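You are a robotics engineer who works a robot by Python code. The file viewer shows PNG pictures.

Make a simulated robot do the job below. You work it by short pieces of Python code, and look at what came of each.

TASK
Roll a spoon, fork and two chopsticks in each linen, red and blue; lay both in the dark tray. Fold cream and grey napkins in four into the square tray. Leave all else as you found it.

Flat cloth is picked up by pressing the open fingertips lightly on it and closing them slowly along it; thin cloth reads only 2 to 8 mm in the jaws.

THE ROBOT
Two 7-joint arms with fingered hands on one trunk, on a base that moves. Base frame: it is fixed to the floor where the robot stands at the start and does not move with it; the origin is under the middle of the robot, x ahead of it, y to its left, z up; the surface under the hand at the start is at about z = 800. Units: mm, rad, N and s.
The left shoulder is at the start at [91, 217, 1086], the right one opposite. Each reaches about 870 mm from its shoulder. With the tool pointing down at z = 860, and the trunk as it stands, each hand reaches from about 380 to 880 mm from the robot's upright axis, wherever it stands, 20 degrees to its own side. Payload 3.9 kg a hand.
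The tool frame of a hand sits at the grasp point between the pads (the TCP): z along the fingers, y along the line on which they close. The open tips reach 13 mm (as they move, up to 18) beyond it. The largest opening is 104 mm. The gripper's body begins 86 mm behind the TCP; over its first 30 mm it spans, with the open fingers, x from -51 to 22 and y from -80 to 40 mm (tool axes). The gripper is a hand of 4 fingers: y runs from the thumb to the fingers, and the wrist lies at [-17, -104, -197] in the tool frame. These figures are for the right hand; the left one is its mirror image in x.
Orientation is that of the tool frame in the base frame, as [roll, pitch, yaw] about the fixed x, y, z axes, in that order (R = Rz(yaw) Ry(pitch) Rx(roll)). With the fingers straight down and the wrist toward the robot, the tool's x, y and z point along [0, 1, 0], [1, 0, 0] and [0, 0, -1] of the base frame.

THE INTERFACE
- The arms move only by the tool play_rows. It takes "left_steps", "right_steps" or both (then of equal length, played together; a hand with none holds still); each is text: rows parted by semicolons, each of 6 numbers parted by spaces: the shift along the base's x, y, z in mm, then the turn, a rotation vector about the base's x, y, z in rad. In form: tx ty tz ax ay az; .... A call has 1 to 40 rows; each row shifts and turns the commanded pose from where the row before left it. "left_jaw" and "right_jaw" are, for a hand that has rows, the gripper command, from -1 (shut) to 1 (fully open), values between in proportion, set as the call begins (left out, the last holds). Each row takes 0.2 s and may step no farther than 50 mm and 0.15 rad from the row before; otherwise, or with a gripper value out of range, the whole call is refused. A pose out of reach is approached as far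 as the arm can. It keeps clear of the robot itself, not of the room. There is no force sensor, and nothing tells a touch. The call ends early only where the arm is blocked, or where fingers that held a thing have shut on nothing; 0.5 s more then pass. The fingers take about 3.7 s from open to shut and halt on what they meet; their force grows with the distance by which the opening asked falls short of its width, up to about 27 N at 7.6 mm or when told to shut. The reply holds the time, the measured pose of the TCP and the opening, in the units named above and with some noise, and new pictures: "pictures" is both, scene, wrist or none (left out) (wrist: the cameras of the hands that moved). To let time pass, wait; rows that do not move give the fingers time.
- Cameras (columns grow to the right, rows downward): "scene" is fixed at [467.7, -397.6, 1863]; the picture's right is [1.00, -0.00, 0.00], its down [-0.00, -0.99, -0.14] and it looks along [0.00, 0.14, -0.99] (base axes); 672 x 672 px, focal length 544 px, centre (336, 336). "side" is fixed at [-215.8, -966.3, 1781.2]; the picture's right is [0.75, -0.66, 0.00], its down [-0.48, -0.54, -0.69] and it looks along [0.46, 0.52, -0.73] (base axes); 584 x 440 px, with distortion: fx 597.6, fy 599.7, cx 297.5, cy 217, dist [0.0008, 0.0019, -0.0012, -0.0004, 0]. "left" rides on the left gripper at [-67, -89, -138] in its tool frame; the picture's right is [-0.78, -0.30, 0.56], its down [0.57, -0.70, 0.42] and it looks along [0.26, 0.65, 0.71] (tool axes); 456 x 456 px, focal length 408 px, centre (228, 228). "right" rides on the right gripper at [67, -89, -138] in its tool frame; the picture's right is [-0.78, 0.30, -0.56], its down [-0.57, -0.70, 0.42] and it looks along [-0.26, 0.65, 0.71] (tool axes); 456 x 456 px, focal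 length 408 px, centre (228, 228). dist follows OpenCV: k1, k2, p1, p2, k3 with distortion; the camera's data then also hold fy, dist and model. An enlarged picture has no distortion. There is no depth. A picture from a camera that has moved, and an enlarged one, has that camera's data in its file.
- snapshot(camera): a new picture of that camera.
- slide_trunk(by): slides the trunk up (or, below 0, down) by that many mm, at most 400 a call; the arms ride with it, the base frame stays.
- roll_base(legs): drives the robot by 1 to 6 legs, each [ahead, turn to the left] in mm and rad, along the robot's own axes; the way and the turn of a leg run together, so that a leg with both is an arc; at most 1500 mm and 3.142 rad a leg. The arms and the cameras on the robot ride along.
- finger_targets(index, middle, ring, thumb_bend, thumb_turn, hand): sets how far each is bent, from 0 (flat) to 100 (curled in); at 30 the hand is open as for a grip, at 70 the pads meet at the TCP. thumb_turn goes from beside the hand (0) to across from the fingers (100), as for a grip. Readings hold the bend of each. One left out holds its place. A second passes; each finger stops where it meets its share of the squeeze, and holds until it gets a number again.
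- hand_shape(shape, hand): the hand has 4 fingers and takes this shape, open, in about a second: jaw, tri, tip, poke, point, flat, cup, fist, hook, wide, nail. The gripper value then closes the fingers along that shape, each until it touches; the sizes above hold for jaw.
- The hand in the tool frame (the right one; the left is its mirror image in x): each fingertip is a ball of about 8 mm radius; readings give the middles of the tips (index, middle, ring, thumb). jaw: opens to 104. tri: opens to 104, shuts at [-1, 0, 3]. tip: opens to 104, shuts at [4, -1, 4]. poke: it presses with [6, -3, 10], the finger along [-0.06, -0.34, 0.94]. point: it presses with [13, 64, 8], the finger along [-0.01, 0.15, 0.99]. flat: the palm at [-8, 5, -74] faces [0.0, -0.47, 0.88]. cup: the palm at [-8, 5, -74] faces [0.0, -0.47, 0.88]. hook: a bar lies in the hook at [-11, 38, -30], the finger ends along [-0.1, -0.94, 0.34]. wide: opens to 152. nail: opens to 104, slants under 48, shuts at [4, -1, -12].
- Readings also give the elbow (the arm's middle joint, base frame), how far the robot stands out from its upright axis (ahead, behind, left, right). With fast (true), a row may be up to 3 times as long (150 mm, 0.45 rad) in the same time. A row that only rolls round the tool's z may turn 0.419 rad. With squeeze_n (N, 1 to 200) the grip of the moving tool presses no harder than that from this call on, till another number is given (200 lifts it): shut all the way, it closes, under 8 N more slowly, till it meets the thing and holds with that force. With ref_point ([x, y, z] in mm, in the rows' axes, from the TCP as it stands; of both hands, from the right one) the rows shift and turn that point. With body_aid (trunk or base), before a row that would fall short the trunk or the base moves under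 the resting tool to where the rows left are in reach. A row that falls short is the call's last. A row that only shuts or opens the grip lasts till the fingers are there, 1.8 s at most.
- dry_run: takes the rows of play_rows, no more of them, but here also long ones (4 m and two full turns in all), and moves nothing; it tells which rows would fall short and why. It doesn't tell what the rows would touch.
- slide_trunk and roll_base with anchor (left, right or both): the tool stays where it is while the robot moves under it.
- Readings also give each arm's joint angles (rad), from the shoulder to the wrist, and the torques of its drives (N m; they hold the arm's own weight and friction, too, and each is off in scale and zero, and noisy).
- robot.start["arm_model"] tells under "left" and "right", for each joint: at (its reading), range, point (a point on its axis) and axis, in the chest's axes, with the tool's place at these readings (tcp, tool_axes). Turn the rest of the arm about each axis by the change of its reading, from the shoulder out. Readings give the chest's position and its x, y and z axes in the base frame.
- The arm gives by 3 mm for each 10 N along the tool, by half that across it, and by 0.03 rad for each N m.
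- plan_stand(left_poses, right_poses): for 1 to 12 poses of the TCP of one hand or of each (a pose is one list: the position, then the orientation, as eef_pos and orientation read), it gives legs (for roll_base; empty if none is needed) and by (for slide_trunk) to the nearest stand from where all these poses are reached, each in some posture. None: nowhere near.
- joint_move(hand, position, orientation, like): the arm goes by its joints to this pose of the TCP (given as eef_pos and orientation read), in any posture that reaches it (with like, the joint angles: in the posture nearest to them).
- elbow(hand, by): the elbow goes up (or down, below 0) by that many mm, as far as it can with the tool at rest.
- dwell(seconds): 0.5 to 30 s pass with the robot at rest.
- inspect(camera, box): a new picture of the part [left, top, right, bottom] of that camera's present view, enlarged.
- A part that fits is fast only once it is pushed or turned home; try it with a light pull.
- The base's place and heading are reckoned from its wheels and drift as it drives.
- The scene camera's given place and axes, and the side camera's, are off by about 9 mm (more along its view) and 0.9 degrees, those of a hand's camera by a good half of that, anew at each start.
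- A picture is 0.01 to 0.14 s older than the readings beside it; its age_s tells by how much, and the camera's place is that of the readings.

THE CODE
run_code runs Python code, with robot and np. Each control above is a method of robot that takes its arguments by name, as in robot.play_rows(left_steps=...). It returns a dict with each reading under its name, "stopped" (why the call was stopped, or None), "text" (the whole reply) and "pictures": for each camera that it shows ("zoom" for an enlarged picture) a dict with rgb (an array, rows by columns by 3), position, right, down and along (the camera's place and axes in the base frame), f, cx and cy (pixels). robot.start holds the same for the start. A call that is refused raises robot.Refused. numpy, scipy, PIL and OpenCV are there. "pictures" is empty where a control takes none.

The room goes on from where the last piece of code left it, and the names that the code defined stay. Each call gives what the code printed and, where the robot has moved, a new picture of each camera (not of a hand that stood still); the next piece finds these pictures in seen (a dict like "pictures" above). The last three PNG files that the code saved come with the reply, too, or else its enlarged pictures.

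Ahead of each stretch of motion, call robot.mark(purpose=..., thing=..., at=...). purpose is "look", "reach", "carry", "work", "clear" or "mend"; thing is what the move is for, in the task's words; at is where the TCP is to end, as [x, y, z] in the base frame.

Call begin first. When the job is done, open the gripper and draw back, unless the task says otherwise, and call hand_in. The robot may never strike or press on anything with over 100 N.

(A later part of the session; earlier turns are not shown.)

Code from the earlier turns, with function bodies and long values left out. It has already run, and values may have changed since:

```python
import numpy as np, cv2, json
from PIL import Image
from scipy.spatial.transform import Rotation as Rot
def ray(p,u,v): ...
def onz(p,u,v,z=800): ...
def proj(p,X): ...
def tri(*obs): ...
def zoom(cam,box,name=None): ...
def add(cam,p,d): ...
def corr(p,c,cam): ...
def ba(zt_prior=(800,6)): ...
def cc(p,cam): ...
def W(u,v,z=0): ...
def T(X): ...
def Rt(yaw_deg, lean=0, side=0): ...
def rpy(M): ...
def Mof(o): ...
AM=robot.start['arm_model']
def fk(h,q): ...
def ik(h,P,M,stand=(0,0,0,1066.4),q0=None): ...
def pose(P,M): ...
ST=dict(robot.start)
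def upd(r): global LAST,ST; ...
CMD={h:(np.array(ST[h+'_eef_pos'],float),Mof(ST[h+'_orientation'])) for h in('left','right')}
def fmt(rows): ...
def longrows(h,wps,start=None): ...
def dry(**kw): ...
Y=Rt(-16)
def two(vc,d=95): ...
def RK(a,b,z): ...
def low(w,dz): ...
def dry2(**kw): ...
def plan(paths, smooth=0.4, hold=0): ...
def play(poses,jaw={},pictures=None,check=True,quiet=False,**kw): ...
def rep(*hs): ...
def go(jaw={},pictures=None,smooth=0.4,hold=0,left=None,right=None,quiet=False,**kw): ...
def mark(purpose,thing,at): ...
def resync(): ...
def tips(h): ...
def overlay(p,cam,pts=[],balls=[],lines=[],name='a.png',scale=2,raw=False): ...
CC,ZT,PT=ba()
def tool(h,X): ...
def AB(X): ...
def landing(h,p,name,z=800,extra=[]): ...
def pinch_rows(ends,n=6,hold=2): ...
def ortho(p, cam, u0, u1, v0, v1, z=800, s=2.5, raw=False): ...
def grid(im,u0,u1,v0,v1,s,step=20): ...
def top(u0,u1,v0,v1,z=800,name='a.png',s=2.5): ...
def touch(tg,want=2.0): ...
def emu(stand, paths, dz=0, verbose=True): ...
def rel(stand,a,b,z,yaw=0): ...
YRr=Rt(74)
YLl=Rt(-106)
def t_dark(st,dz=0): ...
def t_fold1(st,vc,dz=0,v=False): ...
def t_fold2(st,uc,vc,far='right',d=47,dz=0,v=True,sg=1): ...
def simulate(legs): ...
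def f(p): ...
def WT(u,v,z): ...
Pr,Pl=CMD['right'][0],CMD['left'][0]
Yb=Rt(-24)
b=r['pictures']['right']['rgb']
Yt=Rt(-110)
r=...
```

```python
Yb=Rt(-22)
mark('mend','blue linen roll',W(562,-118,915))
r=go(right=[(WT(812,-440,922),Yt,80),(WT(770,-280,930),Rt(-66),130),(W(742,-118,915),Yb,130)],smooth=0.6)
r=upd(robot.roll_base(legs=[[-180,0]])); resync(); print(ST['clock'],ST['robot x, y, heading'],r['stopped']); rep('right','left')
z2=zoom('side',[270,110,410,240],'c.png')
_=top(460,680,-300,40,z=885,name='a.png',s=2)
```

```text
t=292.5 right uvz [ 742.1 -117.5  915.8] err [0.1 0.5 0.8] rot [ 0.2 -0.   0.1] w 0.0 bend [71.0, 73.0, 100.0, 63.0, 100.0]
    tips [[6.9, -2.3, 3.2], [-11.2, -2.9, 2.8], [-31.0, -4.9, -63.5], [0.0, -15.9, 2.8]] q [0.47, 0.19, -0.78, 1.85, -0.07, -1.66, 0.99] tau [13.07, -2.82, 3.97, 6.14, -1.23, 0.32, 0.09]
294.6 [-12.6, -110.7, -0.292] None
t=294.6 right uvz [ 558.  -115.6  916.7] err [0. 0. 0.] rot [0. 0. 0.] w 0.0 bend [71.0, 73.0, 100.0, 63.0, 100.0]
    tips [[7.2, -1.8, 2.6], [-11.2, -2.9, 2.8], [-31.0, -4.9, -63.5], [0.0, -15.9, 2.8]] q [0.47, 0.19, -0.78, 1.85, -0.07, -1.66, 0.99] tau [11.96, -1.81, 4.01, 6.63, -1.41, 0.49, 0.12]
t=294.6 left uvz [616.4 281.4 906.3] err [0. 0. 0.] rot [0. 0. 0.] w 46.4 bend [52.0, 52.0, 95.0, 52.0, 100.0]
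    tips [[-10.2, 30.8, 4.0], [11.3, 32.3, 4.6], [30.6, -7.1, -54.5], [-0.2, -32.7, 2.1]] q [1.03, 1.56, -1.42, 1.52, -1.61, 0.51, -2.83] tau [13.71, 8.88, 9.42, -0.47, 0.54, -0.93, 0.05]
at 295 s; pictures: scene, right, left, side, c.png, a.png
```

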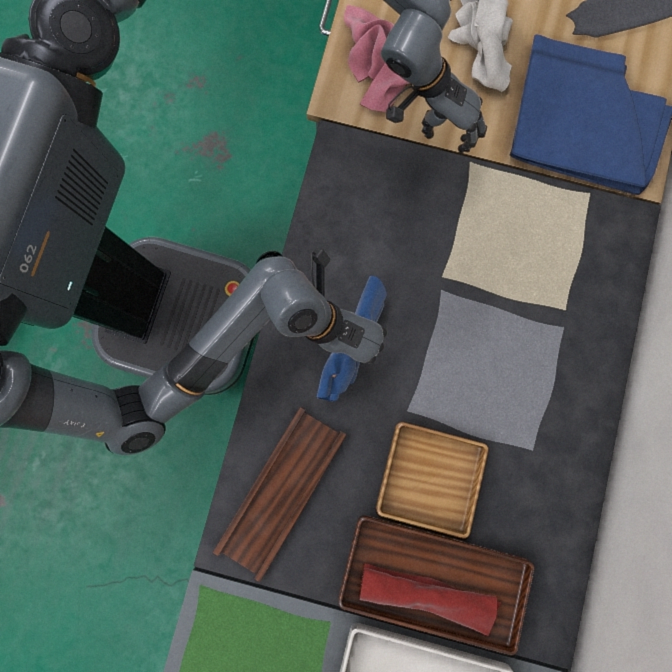

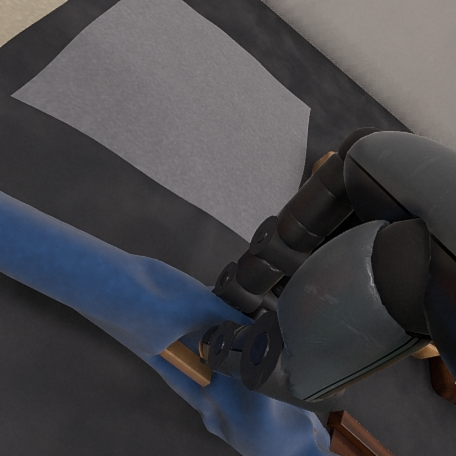

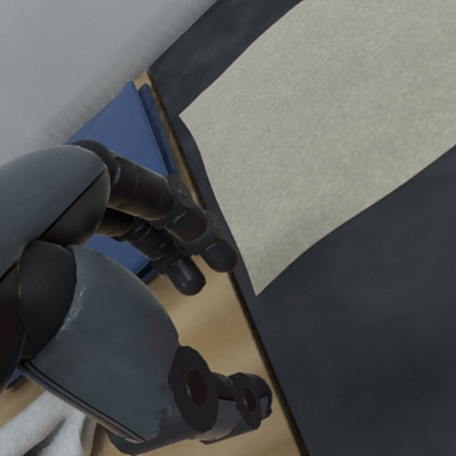

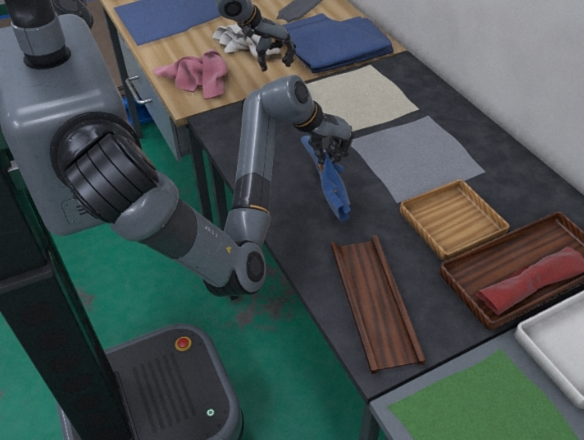

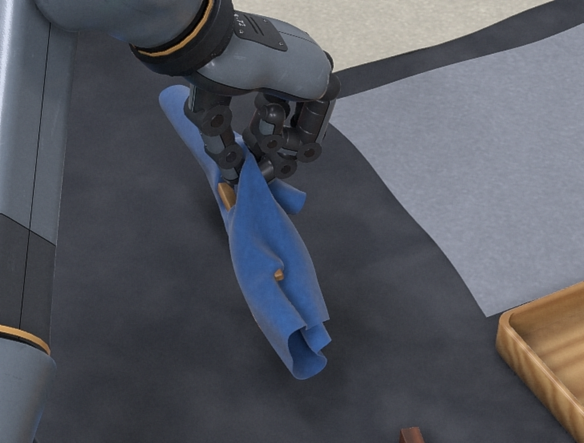

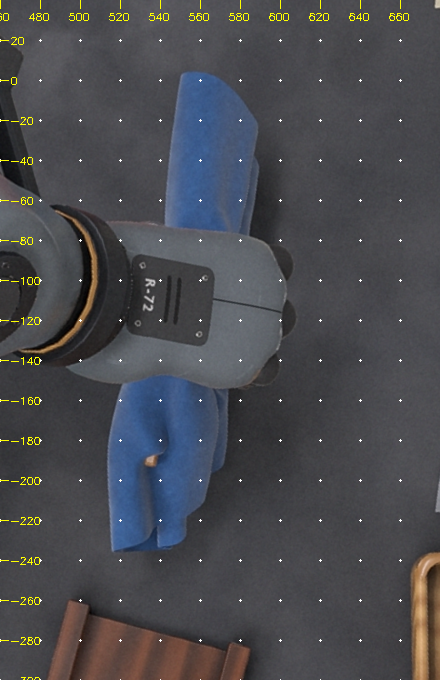

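```python
Rr=cc(seen['right'],'right');Ll=cc(seen['left'],'left')
print('R told-true',T(onz(Rr,11,95))-T(PT['T_gnl']),'L',T(onz(Ll,257,296))-T(PT['T_cnl']),T(onz(Ll,179,116))-T(PT['T_cfl']))
mark('mend','blue linen roll',W(556,-108,836))
r=go(right=[(W(580,-110,885),Rt(-17),60),(W(578,-108,858),Y,50),(W(560,-108,838),Y,40)])
r=go(right=[(W(560,-108,840),Y,-0.9),(W(566,-108,880),Y,70)],jaw={'right':38},pictures='wrist')
z2=zoom('side',[290,130,410,250],'c.png')
_=top(460,680,-300,40,z=812,name='a.png',s=2)
```

```text
R told-true [2.3 0.2 0.1] L [-0.3 -6.3  0.1] [-1.4 -7.3  0. ]
t=298.4 right uvz [ 561.4 -107.7  837.1] err [ 1.4  0.3 -0.9] rot [-0.   0.1  0. ] w 0.0 bend [71.0, 73.0, 100.0, 63.0, 100.0]
    tips [[7.2, -1.8, 2.6], [-11.2, -2.9, 2.8], [-31.0, -4.9, -63.5], [0.0, -15.9, 2.8]] q [0.41, 0.25, -0.87, 1.73, -0.06, -1.42, 1.0] tau [11.65, -2.55, 4.18, 6.36, -1.25, 0.35, 0.07]
t=301.9 right uvz [ 567.2 -108.6  879.6] err [ 1.2 -0.6 -0.4] rot [-0.   0.1  0. ] w 36.4 bend [55.0, 56.0, 95.0, 57.0, 100.0]
    tips [[9.2, 27.5, 4.3], [-10.9, 26.0, 4.6], [-29.3, -6.6, -53.8], [-0.1, -28.2, 3.5]] q [0.46, 0.24, -0.83, 1.79, -0.02, -1.52, 0.97] tau [12.78, -2.32, 4.45, 6.14, -1.21, 0.31, 0.05]
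at 303 s; pictures: scene, right, side, c.png, a.png
```

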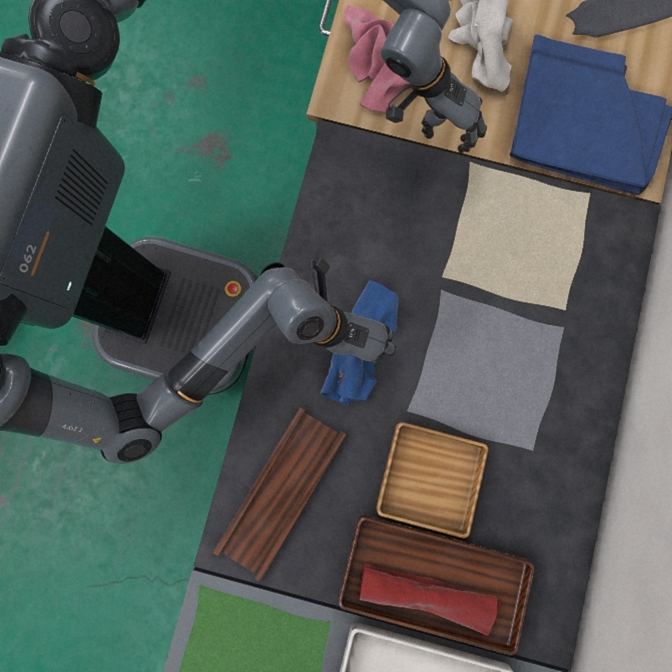

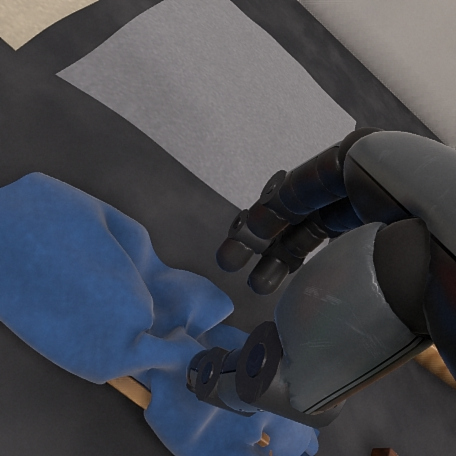

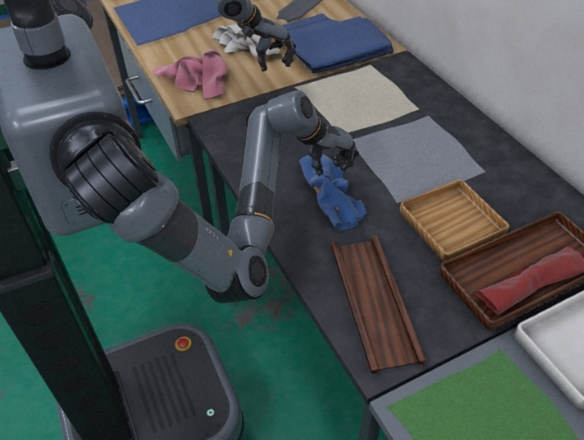

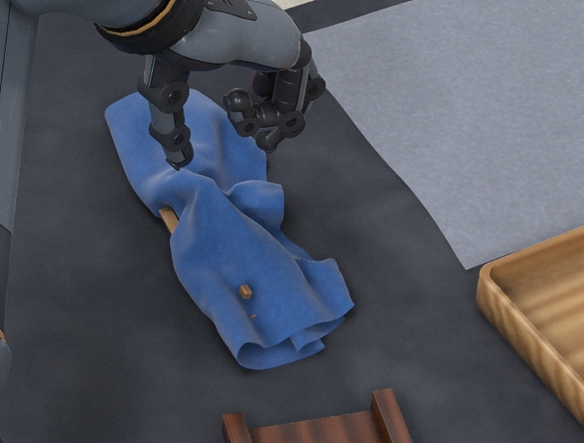

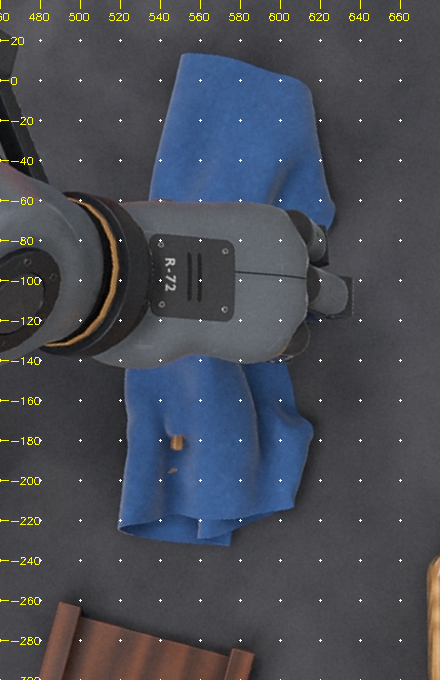

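```python
mark('mend','blue linen roll',W(596,-203,856))
r=go(right=[(W(590,-190,878),Y,120),(W(596,-203,856),Y,80)],left=[(W(606,20,885),Y,200),(W(606,-14,856),Y,80)],jaw={'right':36,'left':36},pictures='wrist')
z2=zoom('scene',[310,270,430,390],'c.png')
landing('right',r['pictures']['right'],'a.png',z=803);landing('left',r['pictures']['left'],'b.png',z=803)
```

```text
t=305.6 left uvz [607.5 -13.9 854.8] err [ 1.5  0.1 -1.2] rot [-0.2  0.1  0. ] w 36.4 bend [57.0, 56.0, 95.0, 56.0, 100.0]
    tips [[-8.8, 24.2, 3.4], [10.9, 25.7, 3.7], [30.6, -7.1, -54.5], [-0.5, -26.8, 2.6]] q [1.18, 0.94, -1.4, 1.66, -2.35, 0.99, -1.88] tau [16.76, 4.39, 9.7, 0.76, 0.05, -0.48, -0.02]
t=305.6 right uvz [ 597.6 -203.   854.7] err [ 1.6 -0.  -1.3] rot [-0.   0.2  0. ] w 34.4 bend [56.0, 56.0, 95.0, 57.0, 100.0]
    tips [[8.7, 25.9, 3.7], [-10.6, 25.6, 4.3], [-29.3, -6.6, -53.8], [0.1, -27.2, 2.7]] q [0.39, 0.41, -0.69, 1.8, 0.1, -1.36, 0.84] tau [12.31, 1.08, 4.81, 6.61, -1.34, 0.43, 0.16]
right tips uvz [[623.4986407942605, -194.32830286963465, 850.9069743504122], [623.20529479699, -213.6284387488187, 850.3080560163144], [570.4065062938726, -202.95253254951476, 852.0977373920746]]
left tips uvz [[631.6617176695463, -22.701526043681962, 851.3966895259472], [633.1522482749082, -3.0022109344956296, 851.015503556293], [580.6592724718158, -14.421341838447905, 852.2447068488184]]
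at 306 s; pictures: scene, right, left, side, c.png, a.png, b.png
```

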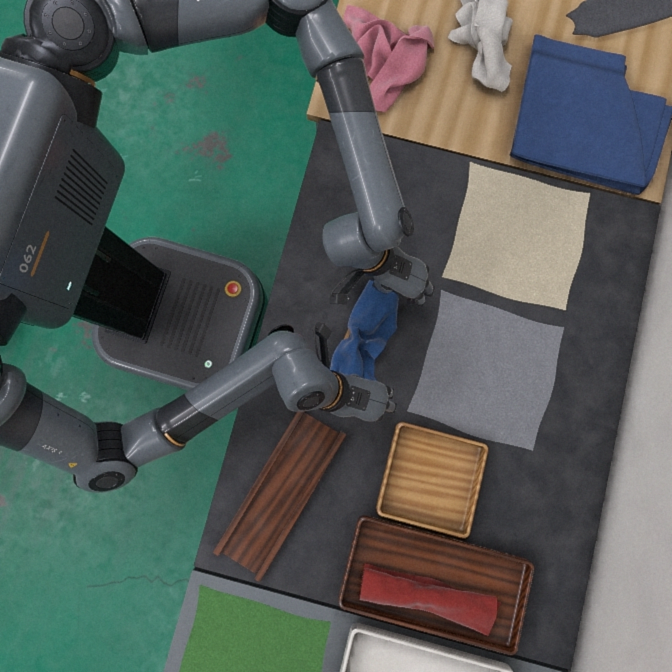

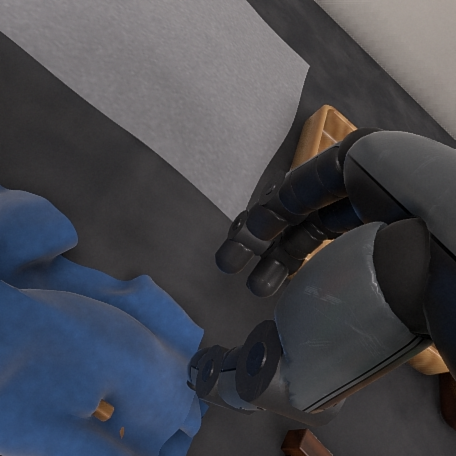

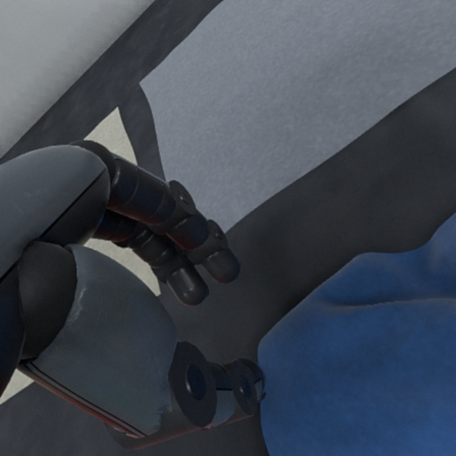

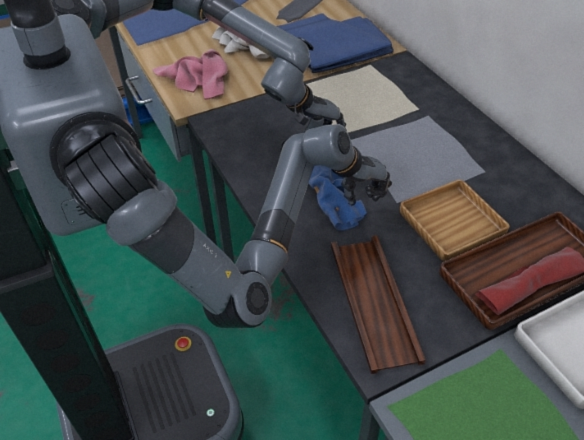

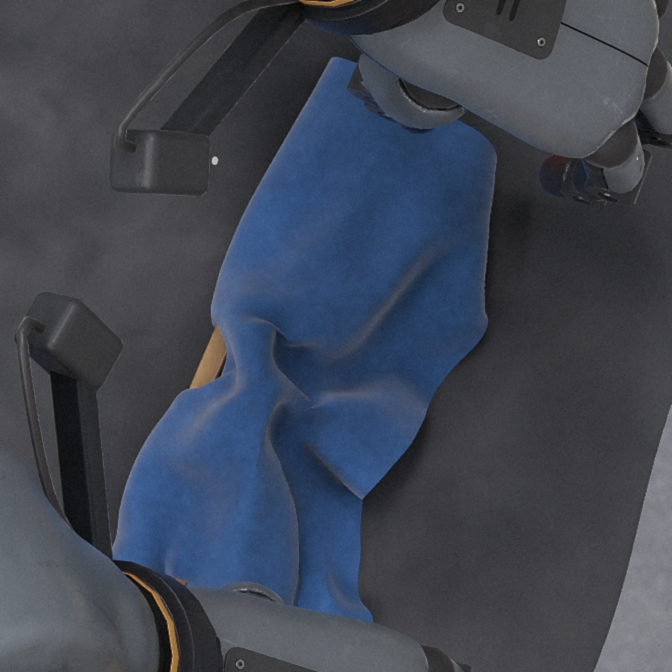

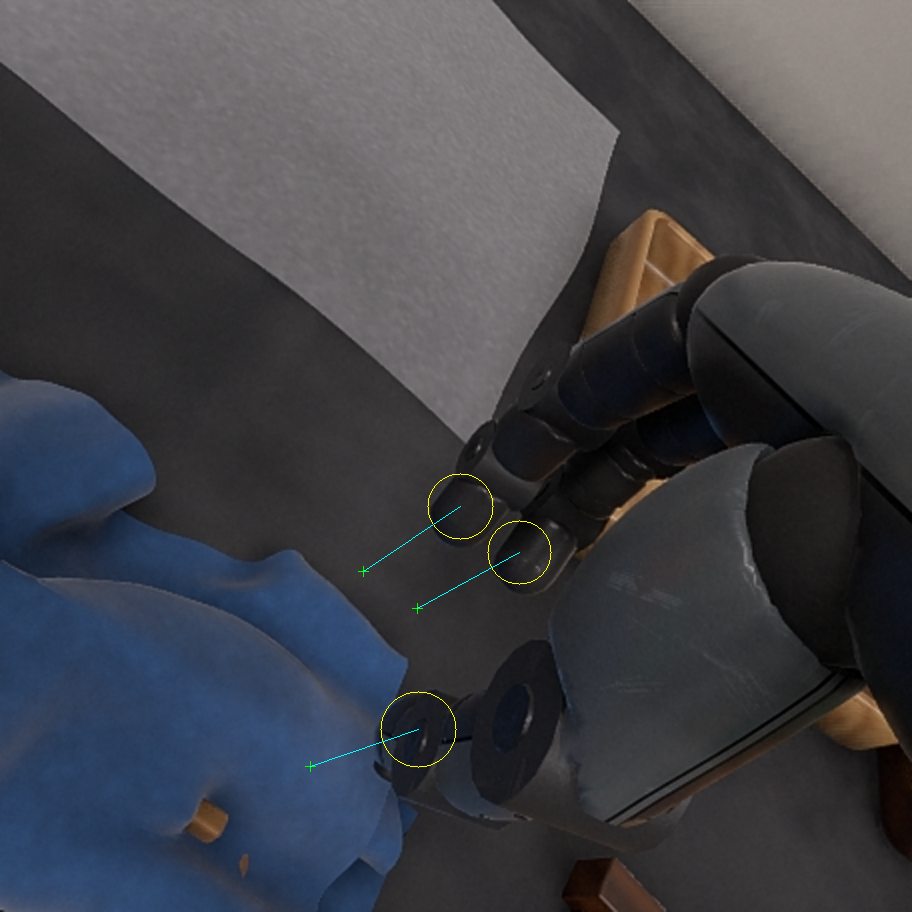

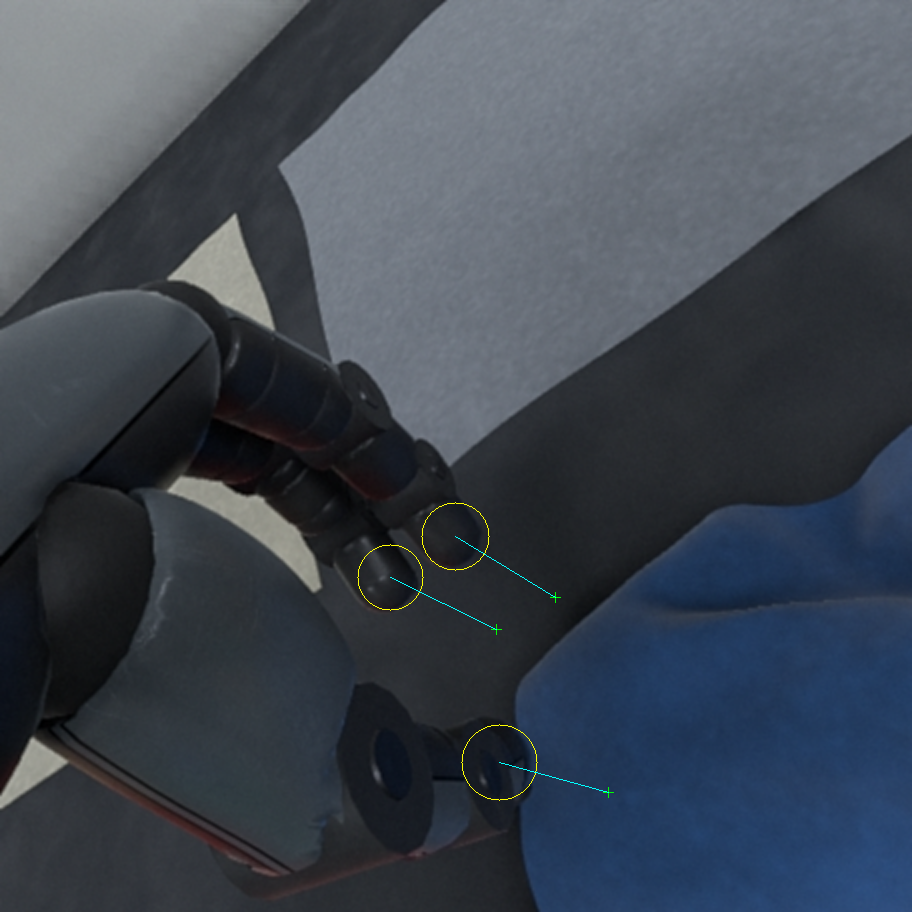

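```python
for h in('left','right'): CMD[h]=(CMD[h][0]+W(1.5,0,-1.5),CMD[h][1])
mark('mend','blue linen roll',W(640,-204,812))
r=go(right=[(W(599,-202,832),Y,-1.0)],left=[(W(603,-24,832),Y,-1.0)],jaw={'right':0,'left':0},squeeze_n=8,quiet=True)
touch({'right':(599,-202,811,Y),'left':(603,-24,812,Y)},want=1.8)
r=go(right=[(CMD['right'][0]+W(42,-4,0),Y,30)],left=[(CMD['left'][0]+W(42,10,0),Y,30)],pictures='wrist')
z2=zoom('scene',[310,270,450,410],'c.png')
a=zoom('side',[290,130,410,250],'a.png')
```

```text
give {'right': 3.2, 'left': 2.2} {'right': 811.0, 'left': 812.0}
t=312.1 left uvz [644.6 -14.1 814.4] err [-0.4 -0.1  2.4] rot [-0.2  0.   0. ] w 0.0 bend [70.0, 72.0, 100.0, 70.0, 100.0]
    tips [[-7.0, 4.1, 4.0], [10.7, -0.2, 3.6], [30.7, -5.1, -65.2], [0.6, -6.3, 4.0]] q [1.15, 0.82, -1.42, 1.42, -2.36, 0.88, -1.95] tau [17.16, 4.25, 8.6, 0.97, -0.1, -0.42, 0.1]
t=312.1 right uvz [ 639.9 -205.3  814.1] err [-1.1  0.7  3.1] rot [-0.   0.2  0. ] w 0.0 bend [70.0, 71.0, 100.0, 70.0, 100.0]
    tips [[6.4, 2.0, 3.9], [-11.5, 3.0, 3.2], [-30.0, -4.3, -64.1], [-0.5, -4.8, 3.6]] q [0.46, 0.36, -0.7, 1.55, 0.11, -1.2, 0.83] tau [12.92, 0.53, 4.14, 4.69, -0.84, 0.28, -0.04]
at 313 s; pictures: scene, right, left, side, c.png, a.png
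```

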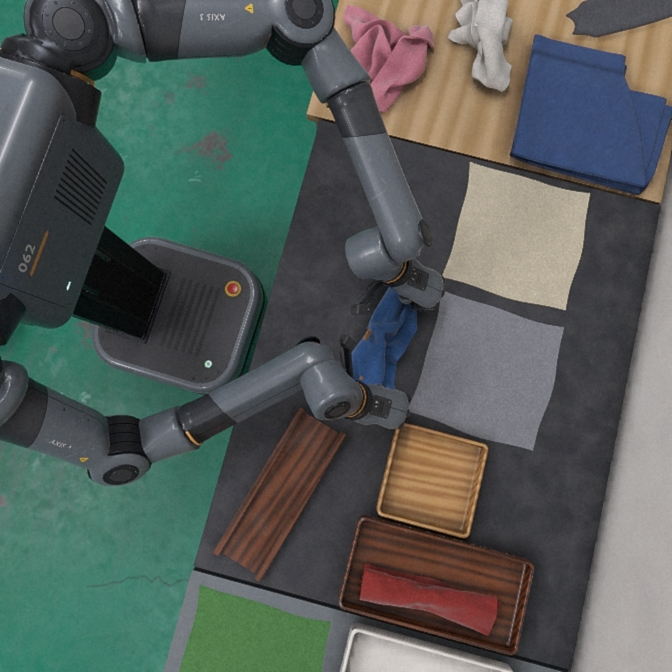

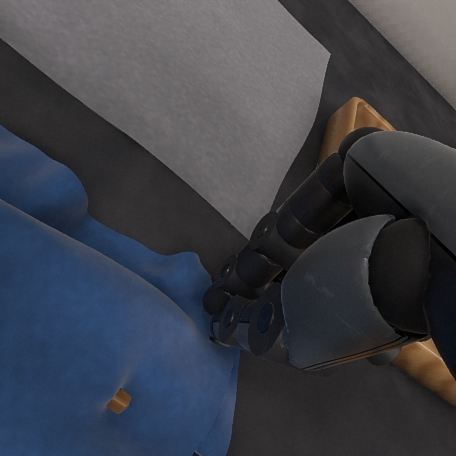

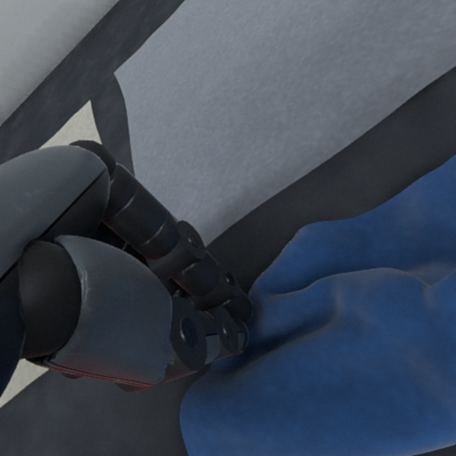

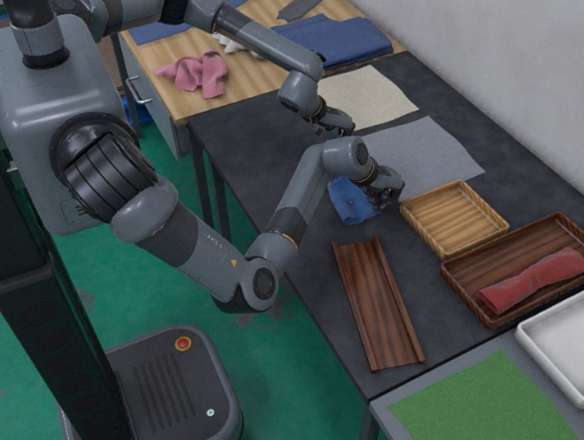

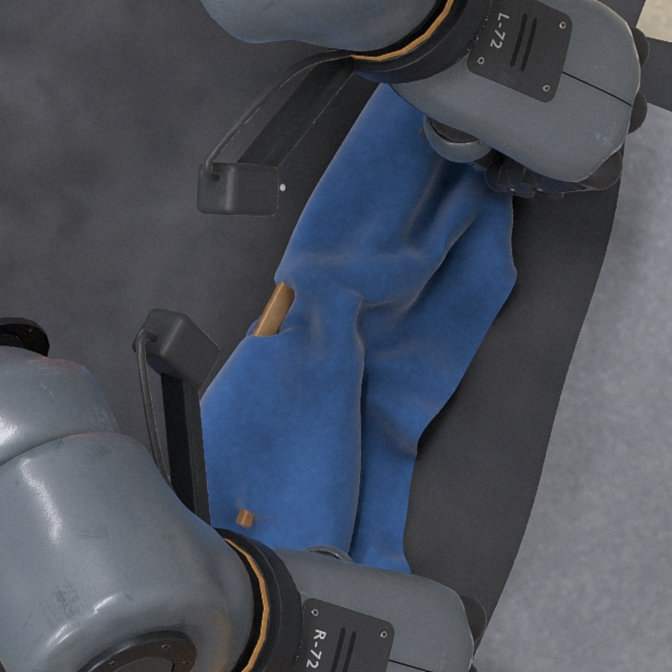

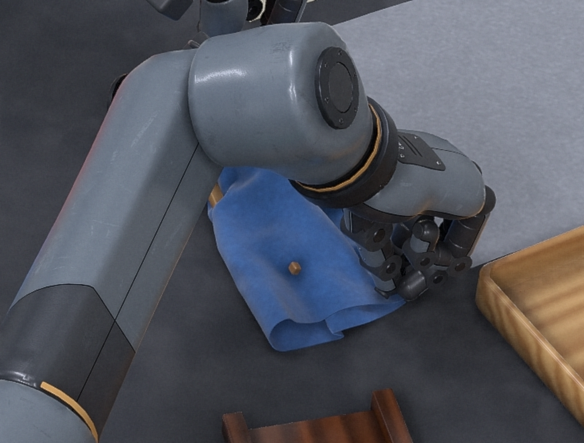

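```python
Pr,Pl=CMD['right'][0],CMD['left'][0]
paths={'right':[(Pr+[0,0,40],Y,80),(W(640,-200,868),Rt(40),100),(W(638,-186,850),YRr,80)],'left':[(Pl+[0,0,40],Y,80),(W(648,-30,868),Rt(-72),100),(W(648,-52,850),YLl,80)]}
ext=[(0,0,-38),(-20,0,30),(-100,0,70),(-180,0,20),(-200,0,-25)]
dry2(**{h:[(p,M) for p,M,s in w]+[(w[-1][0]+W(*e),w[-1][1]) for e in ext] for h,w in paths.items()})
```

```text
left hand would fall short: row 2, 3, 4, 5, 6, 7, 8 (row 2: joint 7 at its end (1 is at the shoulder); short by 9.0 mm and 0.367 rad; another posture of the arm reaches the last pose; with body_aid the robot looks for a place from which the rows are in reach)
at 313 s; pictures: scene, side
```

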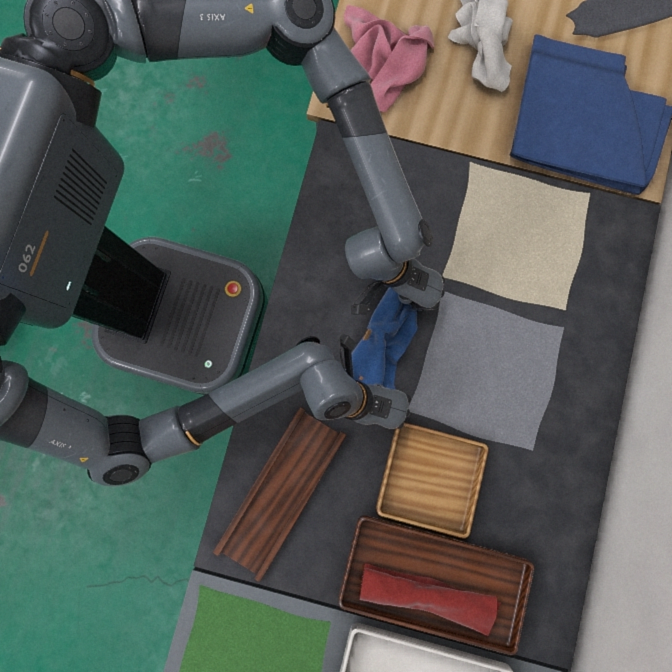

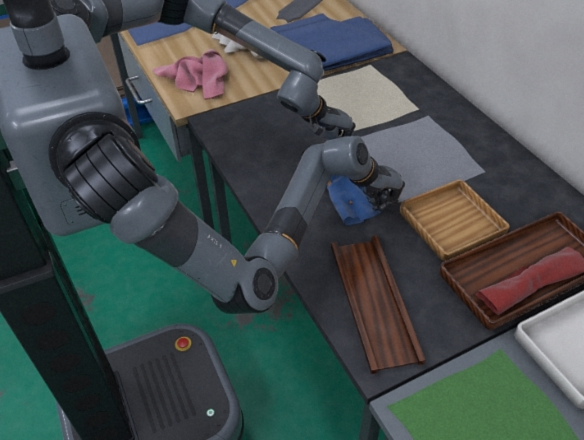

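```python
rep('left','right')
top(380,760,-300,100,z=805,name='a.png',s=2.5)
p=robot.snapshot(camera='side')['pictures']['side']
px=proj(cc(p,'side'),np.array([W(610,-110,810)]))
print(px)
c=px[0]
zoom('side',[c[0]-70,c[1]-70,c[0]+70,c[1]+70],'b.png')
l=robot.snapshot(camera='left')['pictures']['left']['rgb']; r_=robot.snapshot(camera='right')['pictures']['right']['rgb']
Image.fromarray(np.hstack([l,r_])).resize((1368,684),Image.LANCZOS).save('c.png')
```

```text
t=312.1 left uvz [644.6 -14.1 814.4] err [-0.4 -0.1  2.4] rot [-0.2  0.   0. ] w 0.0 bend [70.0, 72.0, 100.0, 70.0, 100.0]
    tips [[-7.0, 4.1, 4.0], [10.7, -0.2, 3.6], [30.7, -5.1, -65.2], [0.6, -6.3, 4.0]] q [1.15, 0.82, -1.42, 1.42, -2.36, 0.88, -1.95] tau [17.16, 4.25, 8.6, 0.97, -0.1, -0.42, 0.1]
t=312.1 right uvz [ 639.9 -205.3  814.1] err [-1.1  0.7  3.1] rot [-0.   0.2  0. ] w 0.0 bend [70.0, 71.0, 100.0, 70.0, 100.0]
    tips [[6.4, 2.0, 3.9], [-11.5, 3.0, 3.2], [-30.0, -4.3, -64.1], [-0.5, -4.8, 3.6]] q [0.46, 0.36, -0.7, 1.55, 0.11, -1.2, 0.83] tau [12.92, 0.53, 4.14, 4.69, -0.84, 0.28, -0.04]
[[345.7 183.2]]
at 313 s; pictures: a.png, b.png, c.png
```

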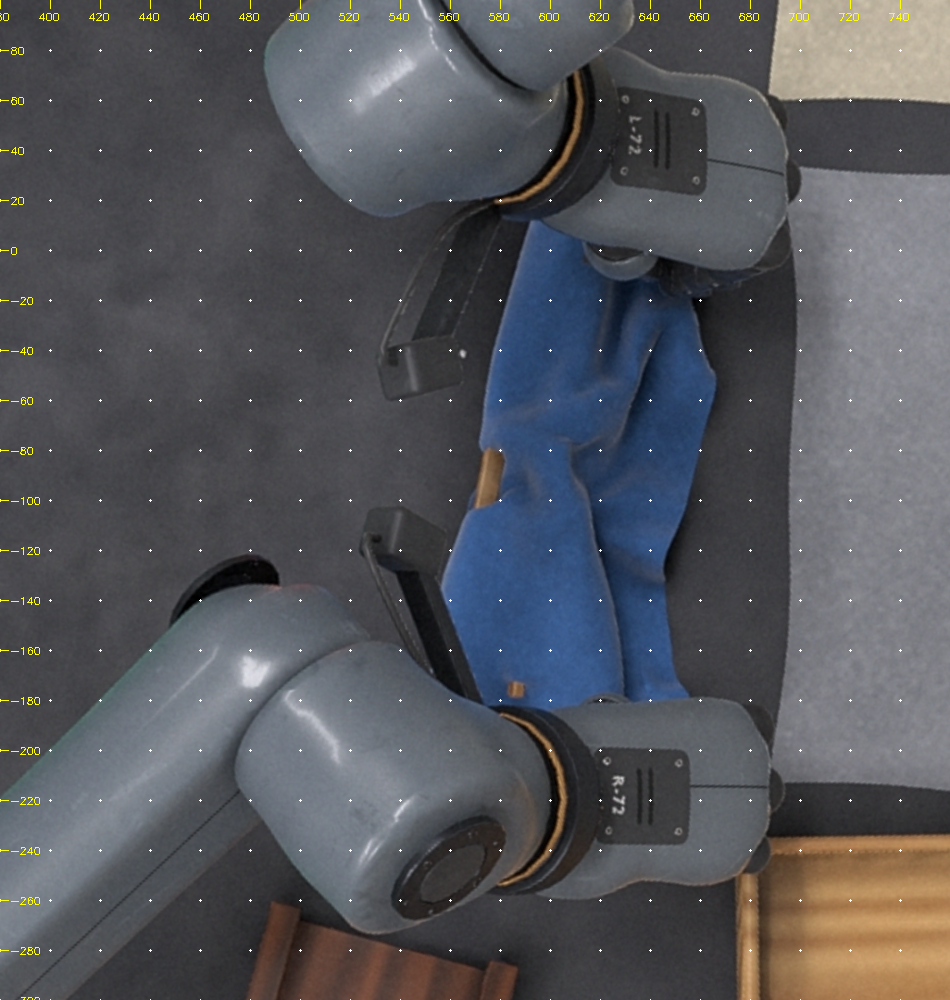

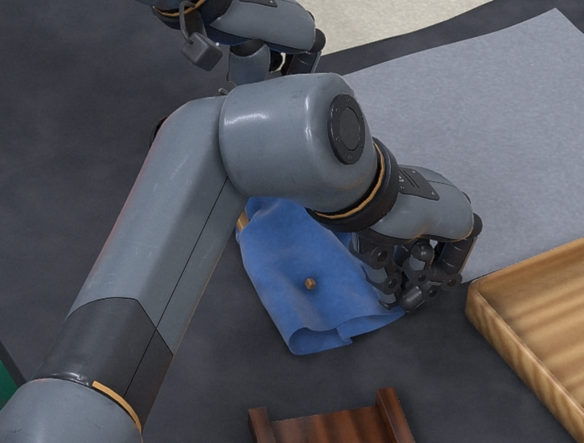

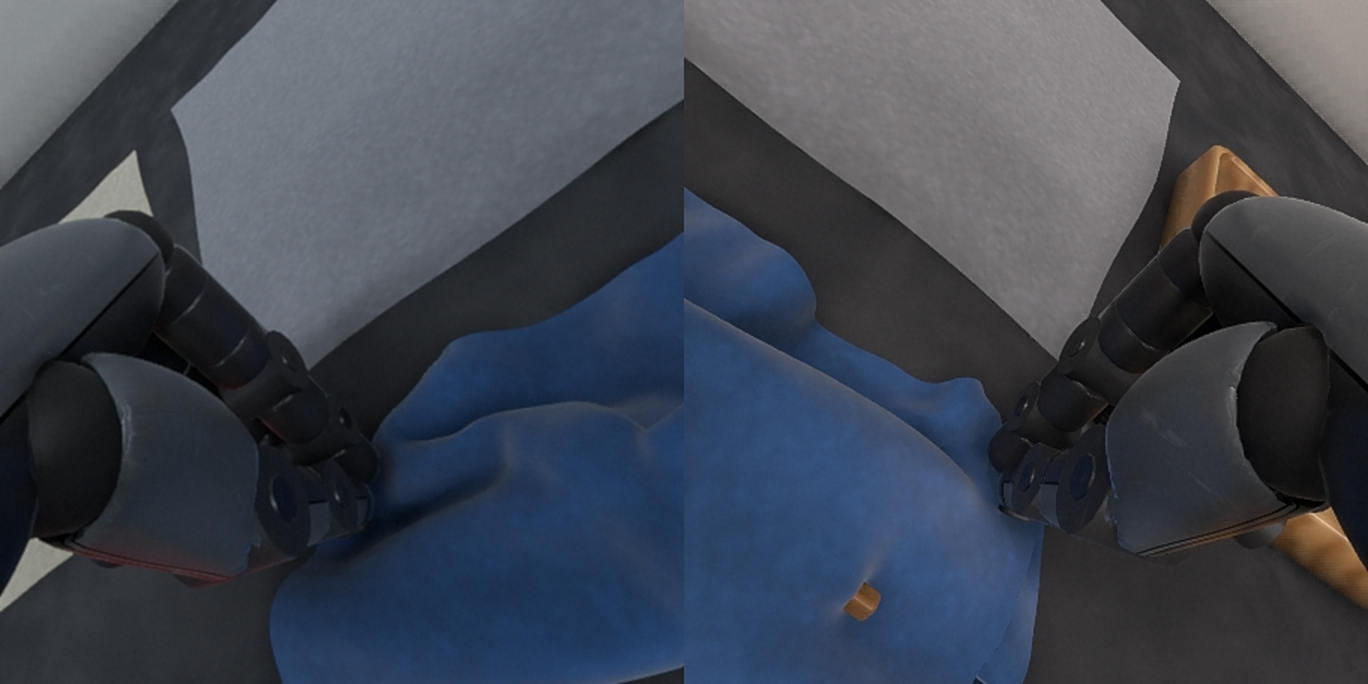

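```python
zoom('side',[335,170,385,205],'a.png')
zoom('right',[60,340,180,456],'b.png')
top(540,680,-240,-70,z=812,name='c.png',s=5)
```

```text
at 313 s; pictures: a.png, b.png, c.png
```

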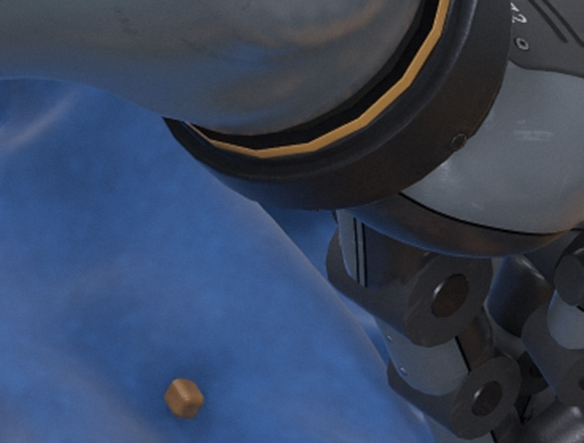

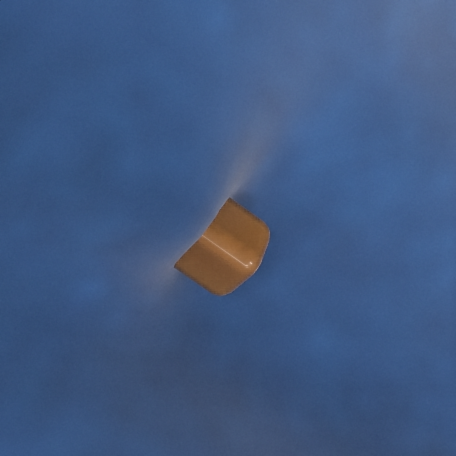

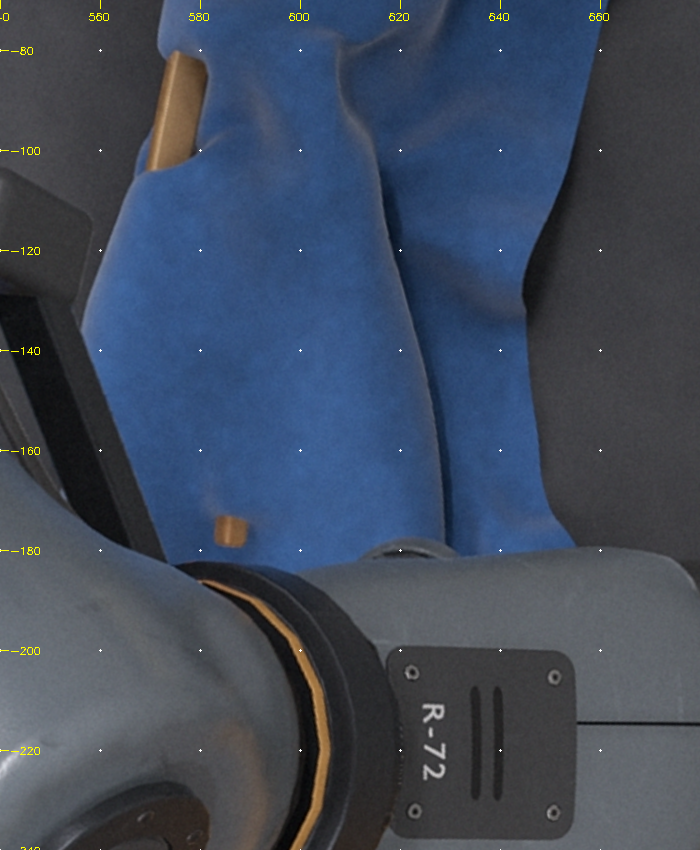

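```python
stand=(-13.1,-107.0,-0.2947,1216.3)
rng=np.random.default_rng(0)
lo,hi=np.array(AM['left']['range']).T
def allsol(h,P,M,n=40):
    sols=[]
    for k in range(n):
        q,e=ik(h,P,M,stand,rng.uniform(lo,hi))
        if e<3:
            el=fk(h,q)[2][3]
            if not any(np.abs(q-s[0]).max()<0.3 for s in sols): sols.append((q,el))
    return sols
for yaw in (-16,-61,-106):
    print('yaw',yaw)
    for q,el in sorted(allsol('left',W(648,-52,812),Rt(yaw)),key=lambda s:s[1][2]): print(np.round(q,2),np.round(el))
print('cur',fk('left',ST['left_joint angles'])[2][3], fk('right',ST['right_joint angles'])[2][3])
```

```text
yaw -16
[ 0.3 -0.2 -0.2  1.4 -0.4 -1.1  0.4] [ 189.  144. -255.]
[ 0.5  0.2 -0.7  1.5  0.  -1.2  0.8] [ 232.  262. -242.]
[ 0.7  0.5 -0.7  1.4 -2.8  1.1 -2.4] [ 279.  321. -186.]
[ 0.8  0.6 -1.2  1.6  0.4 -1.1  1.3] [ 299.  339. -151.]
[ 1.   0.7 -1.1  1.4 -2.5  1.  -2.1] [ 325.  341. -107.]
[ 1.3  0.7 -1.8  1.6  0.6 -0.9  1.7] [351. 333. -41.]
[ 1.4  0.7 -1.8  1.3 -2.2  0.8 -1.7] [368. 303.  -0.]
[ 1.6  0.6 -2.3  1.6  0.6 -0.6  2.1] [374. 275.  41.]
yaw -61
[ 0.5 -0.2 -0.   1.4  0.2 -1.3 -0.6] [ 220.  163. -245.]
[ 0.5  0.4 -0.6  1.5  0.7 -1.  -0.1] [ 251.  302. -219.]
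[ 0.6  0.4 -0.4  1.2 -2.3  1.   2.6] [ 259.  301. -213.]
[ 0.8  0.6 -0.8  1.2 -1.9  0.8  2.8] [ 293.  347. -153.]
[ 0.9  0.7 -1.2  1.5  1.  -0.7  0.3] [ 301.  364. -125.]
[ 1.   0.8 -1.2  1.2 -1.7  0.6  2.9] [ 318.  358. -101.]
[ 1.4  0.8 -2.   1.5  0.9 -0.2  0.8] [353. 340.  -4.]
[ 1.5  0.7 -2.2  1.3 -0.3  0.1  2.2] [362. 320.  13.]
[ 1.5  0.7 -2.3  1.4  0.1  0.   1.8] [364. 317.  20.]
[ 1.8  0.4 -2.4  1.3 -2.8 -0.1 -1.1] [377. 221.  72.]
[ 1.8  0.4 -2.5  1.5  2.3  0.1  0.1] [375. 216.  79.]
yaw -106
[ 0.8  0.2 -0.4  1.1  1.1 -1.4 -1.2] [ 303.  247. -185.]
[ 0.8  0.1  0.1  0.7 -2.4  1.4  1.6] [ 308.  229. -180.]
[ 0.9 -0.3  0.7  0.9  0.1 -1.6 -1.6] [ 304.  122. -158.]
[ 0.9  0.5 -0.8  1.1  1.5 -1.2 -1.1] [ 321.  293. -148.]
[ 1.1 -0.4  1.5  1.   2.6  1.6  1.1] [ 309.  102. -137.]
[ 1.   0.5 -1.2  0.7 -1.1  1.1  1.6] [ 341.  294. -113.]
[ 1.   0.6 -1.1  1.1  1.8 -1.  -1.1] [ 338.  310. -106.]
[ 1.2  0.6 -1.6  0.7 -0.7  0.9  1.5] [352. 299. -83.]
[ 1.5 -0.3  2.2  1.1  2.1  1.4  0.9] [333.  84. -69.]
[ 1.2  0.6 -1.4  1.1  2.1 -0.9 -1.2] [356. 307. -63.]
[ 1.6 -0.2  2.5  1.1  1.9  1.3  0.8] [349.  94. -33.]
[ 1.6  0.5 -2.5  1.   0.5  0.8  1.1] [378. 254.   2.]
[ 1.6  0.3 -2.4  0.8 -2.8 -0.9 -1.7] [381. 207.  12.]
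cur [333.4 362.4 -53. ] [ 228.3 -294.3 -236.6]
at 313 s; pictures: none, as the robot has not moved
```

```python
def base_of(pc,Rc=None):
    Rb=Rot.from_rotvec([0,0,stand[2]]).as_matrix()
    return Rb@pc+[stand[0],stand[1],stand[3]]
def swing(q0,q1,h='left'):
    out=[]
    for s in np.linspace(0,1,11):
        p,Rm,pts=fk(h,(1-s)*np.array(q0)+s*np.array(q1)); out.append(T(base_of(p)))
    return np.array(out)
qs,e=ik('left',W(640,0,900),Rt(-16),stand,ST['left_joint angles']); print(qs,e)
for like in ([0.9,0.5,-0.8,1.1,1.5,-1.2,-1.1],[1.2,0.6,-1.4,1.1,2.1,-0.9,-1.2],[1.,0.5,-1.2,0.7,-1.1,1.1,1.6],[1.6,0.3,-2.4,0.8,-2.8,-0.9,-1.7]):
    q1,e=ik('left',W(648,-45,890),Rt(-106),stand,like); print(np.round(q1,2),e); print(np.round(swing(qs,q1)).tolist())
```

```text
[ 1.2  1.  -1.4  1.6 -2.2  1.  -2. ] 0.00036295034635172563
[ 0.9  0.6 -0.8  1.3  1.5 -1.3 -0.9] 0.0005755956125240188
[[640.0, -0.0, 900.0], [613.0, -110.0, 941.0], [614.0, -187.0, 1027.0], [650.0, -212.0, 1128.0], [713.0, -183.0, 1204.0], [784.0, -116.0, 1227.0], [837.0, -41.0, 1187.0], [852.0, 13.0, 1100.0], [819.0, 27.0, 998.0], [745.0, 2.0, 919.0], [648.0, -45.0, 890.0]]
[ 1.3  0.8 -1.4  1.3  2.1 -0.9 -1.1] 0.0007030514811470709
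[[640.0, -0.0, 900.0], [604.0, -95.0, 930.0], [601.0, -167.0, 1001.0], [638.0, -198.0, 1084.0], [704.0, -184.0, 1148.0], [778.0, -134.0, 1167.0], [833.0, -70.0, 1134.0], [847.0, -16.0, 1062.0], [814.0, 9.0, 977.0], [741.0, -3.0, 911.0], [648.0, -45.0, 890.0]]
[ 1.1  0.7 -1.2  0.9 -1.1  1.1  1.8] 0.0007630387121133027
[[640.0, -0.0, 900.0], [645.0, -19.0, 900.0], [656.0, -33.0, 902.0], [669.0, -39.0, 905.0], [682.0, -39.0, 906.0], [690.0, -34.0, 903.0], [692.0, -28.0, 897.0], [686.0, -23.0, 890.0], [675.0, -24.0, 885.0], [661.0, -32.0, 884.0], [648.0, -45.0, 890.0]]
[ 1.8  0.4 -2.5  1.  -2.8 -0.9 -1.7] 0.0007965063198096612
[[640.0, -0.0, 900.0], [662.0, -27.0, 890.0], [678.0, -52.0, 882.0], [688.0, -74.0, 876.0], [691.0, -93.0, 872.0], [689.0, -106.0, 868.0], [683.0, -112.0, 866.0], [674.0, -109.0, 865.0], [664.0, -97.0, 867.0], [655.0, -75.0, 874.0], [648.0, -45.0, 890.0]]
at 313 s; pictures: none, as the robot has not moved
```

```python
YR=Rt(74,-0.4); YL=Rt(-106,-0.4)
mark('mend','blue linen',W(640,-190,880))
r=go(left=[(W(645,-12,835),CMD['left'][1],120),(W(642,5,905),Rt(-25),200)],
     right=[(W(641,-206,835),CMD['right'][1],120),(W(640,-200,880),YR,200)],jaw={'right':38})
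q1,e=ik('left',W(648,-30,890),YL,stand,[1.1,0.7,-1.2,0.9,-1.1,1.1,1.8]); print(q1,e)
mark('mend','blue linen',W(648,-30,890))
r=upd(robot.joint_move(hand='left',position=W(648,-30,890).tolist(),orientation=Rot.from_matrix(YL).as_euler('xyz').tolist(),like=q1.tolist()))
print(r['text'][:400]); CMD['left']=(W(648,-30,890),YL); rep('left','right')
top(480,760,-300,100,z=805,name='a.png',s=2.5)
```

```text
t=316.2 left uvz [642.7   4.7 906.4] err [ 0.7 -0.3  1.4] rot [-0.2  0.   0.3] w 0.0 bend [70.0, 71.0, 98.0, 70.0, 100.0]
    tips [[-7.9, 6.0, 3.6], [11.0, 3.0, 3.9], [30.5, -5.3, -57.8], [0.5, -5.7, 2.3]] q [1.25, 1.03, -1.37, 1.58, -2.11, 0.86, -2.23] tau [18.06, 5.61, 10.25, 0.41, 0.3, -0.53, 0.03]
t=316.2 right uvz [ 640.1 -200.   880.9] err [ 0.1 -0.   0.9] rot [ 0.  -0.  -0.1] w 37.6 bend [55.0, 55.0, 95.0, 55.0, 100.0]
    tips [[8.7, 26.8, 3.9], [-10.9, 26.8, 3.7], [-29.5, -7.0, -54.5], [0.4, -27.9, 2.7]] q [0.86, 0.56, -0.66, 1.3, 1.46, -1.35, -0.99] tau [17.9, 4.04, 6.89, 4.55, -0.24, 0.36, 0.19]
[ 1.1  0.7 -1.2  0.9 -1.1  1.1  1.7] 0.00011326049993184165
clock: 320.8
left_eef_pos: [615.2, -207.6, 889.5]
left_orientation: [-3.131, -0.004, -0.278]
left_grip_width: 0.0
left_shape: tri
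left_bend: [70.0, 71.0, 98.0, 70.0, 100.0]
left_fingertips: [[-7.9, 6.0, 3.6], [11.0, 3.0, 3.9], [30.5, -5.3, -57.8], [0.5, -5.7, 2.3]]
left_joint angles: [1.096, 0.703, -1.183, 0.909, -1.103, 1.122, 1.756]
left_joint torques: [19.83, 5.97, 8.52, 2.06, 1.25, -0.25, 0.04
t=320.8 left uvz [648.6 -30.  889.5] err [ 0.6  0.  -0.5] rot [ 0.2 -0.2  0.1] w 0.0 bend [70.0, 71.0, 98.0, 70.0, 100.0]
    tips [[-7.9, 6.0, 3.6], [11.0, 3.0, 3.9], [30.5, -5.3, -57.8], [0.5, -5.7, 2.3]] q [1.1, 0.7, -1.18, 0.91, -1.1, 1.12, 1.76] tau [19.83, 5.97, 8.52, 2.06, 1.25, -0.25, 0.04]
t=320.8 right uvz [ 640.3 -200.   881.2] err [ 0.3 -0.   1.2] rot [ 0.  -0.  -0.2] w 37.6 bend [55.0, 55.0, 95.0, 55.0, 100.0]
    tips [[8.7, 26.8, 3.9], [-10.9, 26.8, 3.7], [-29.5, -7.0, -54.5], [0.4, -27.9, 2.7]] q [0.86, 0.56, -0.66, 1.3, 1.46, -1.35, -0.99] tau [18.48, 4.33, 7.05, 4.48, -0.08, 0.25, 0.08]
at 321 s; pictures: scene, right, left, side, a.png
```

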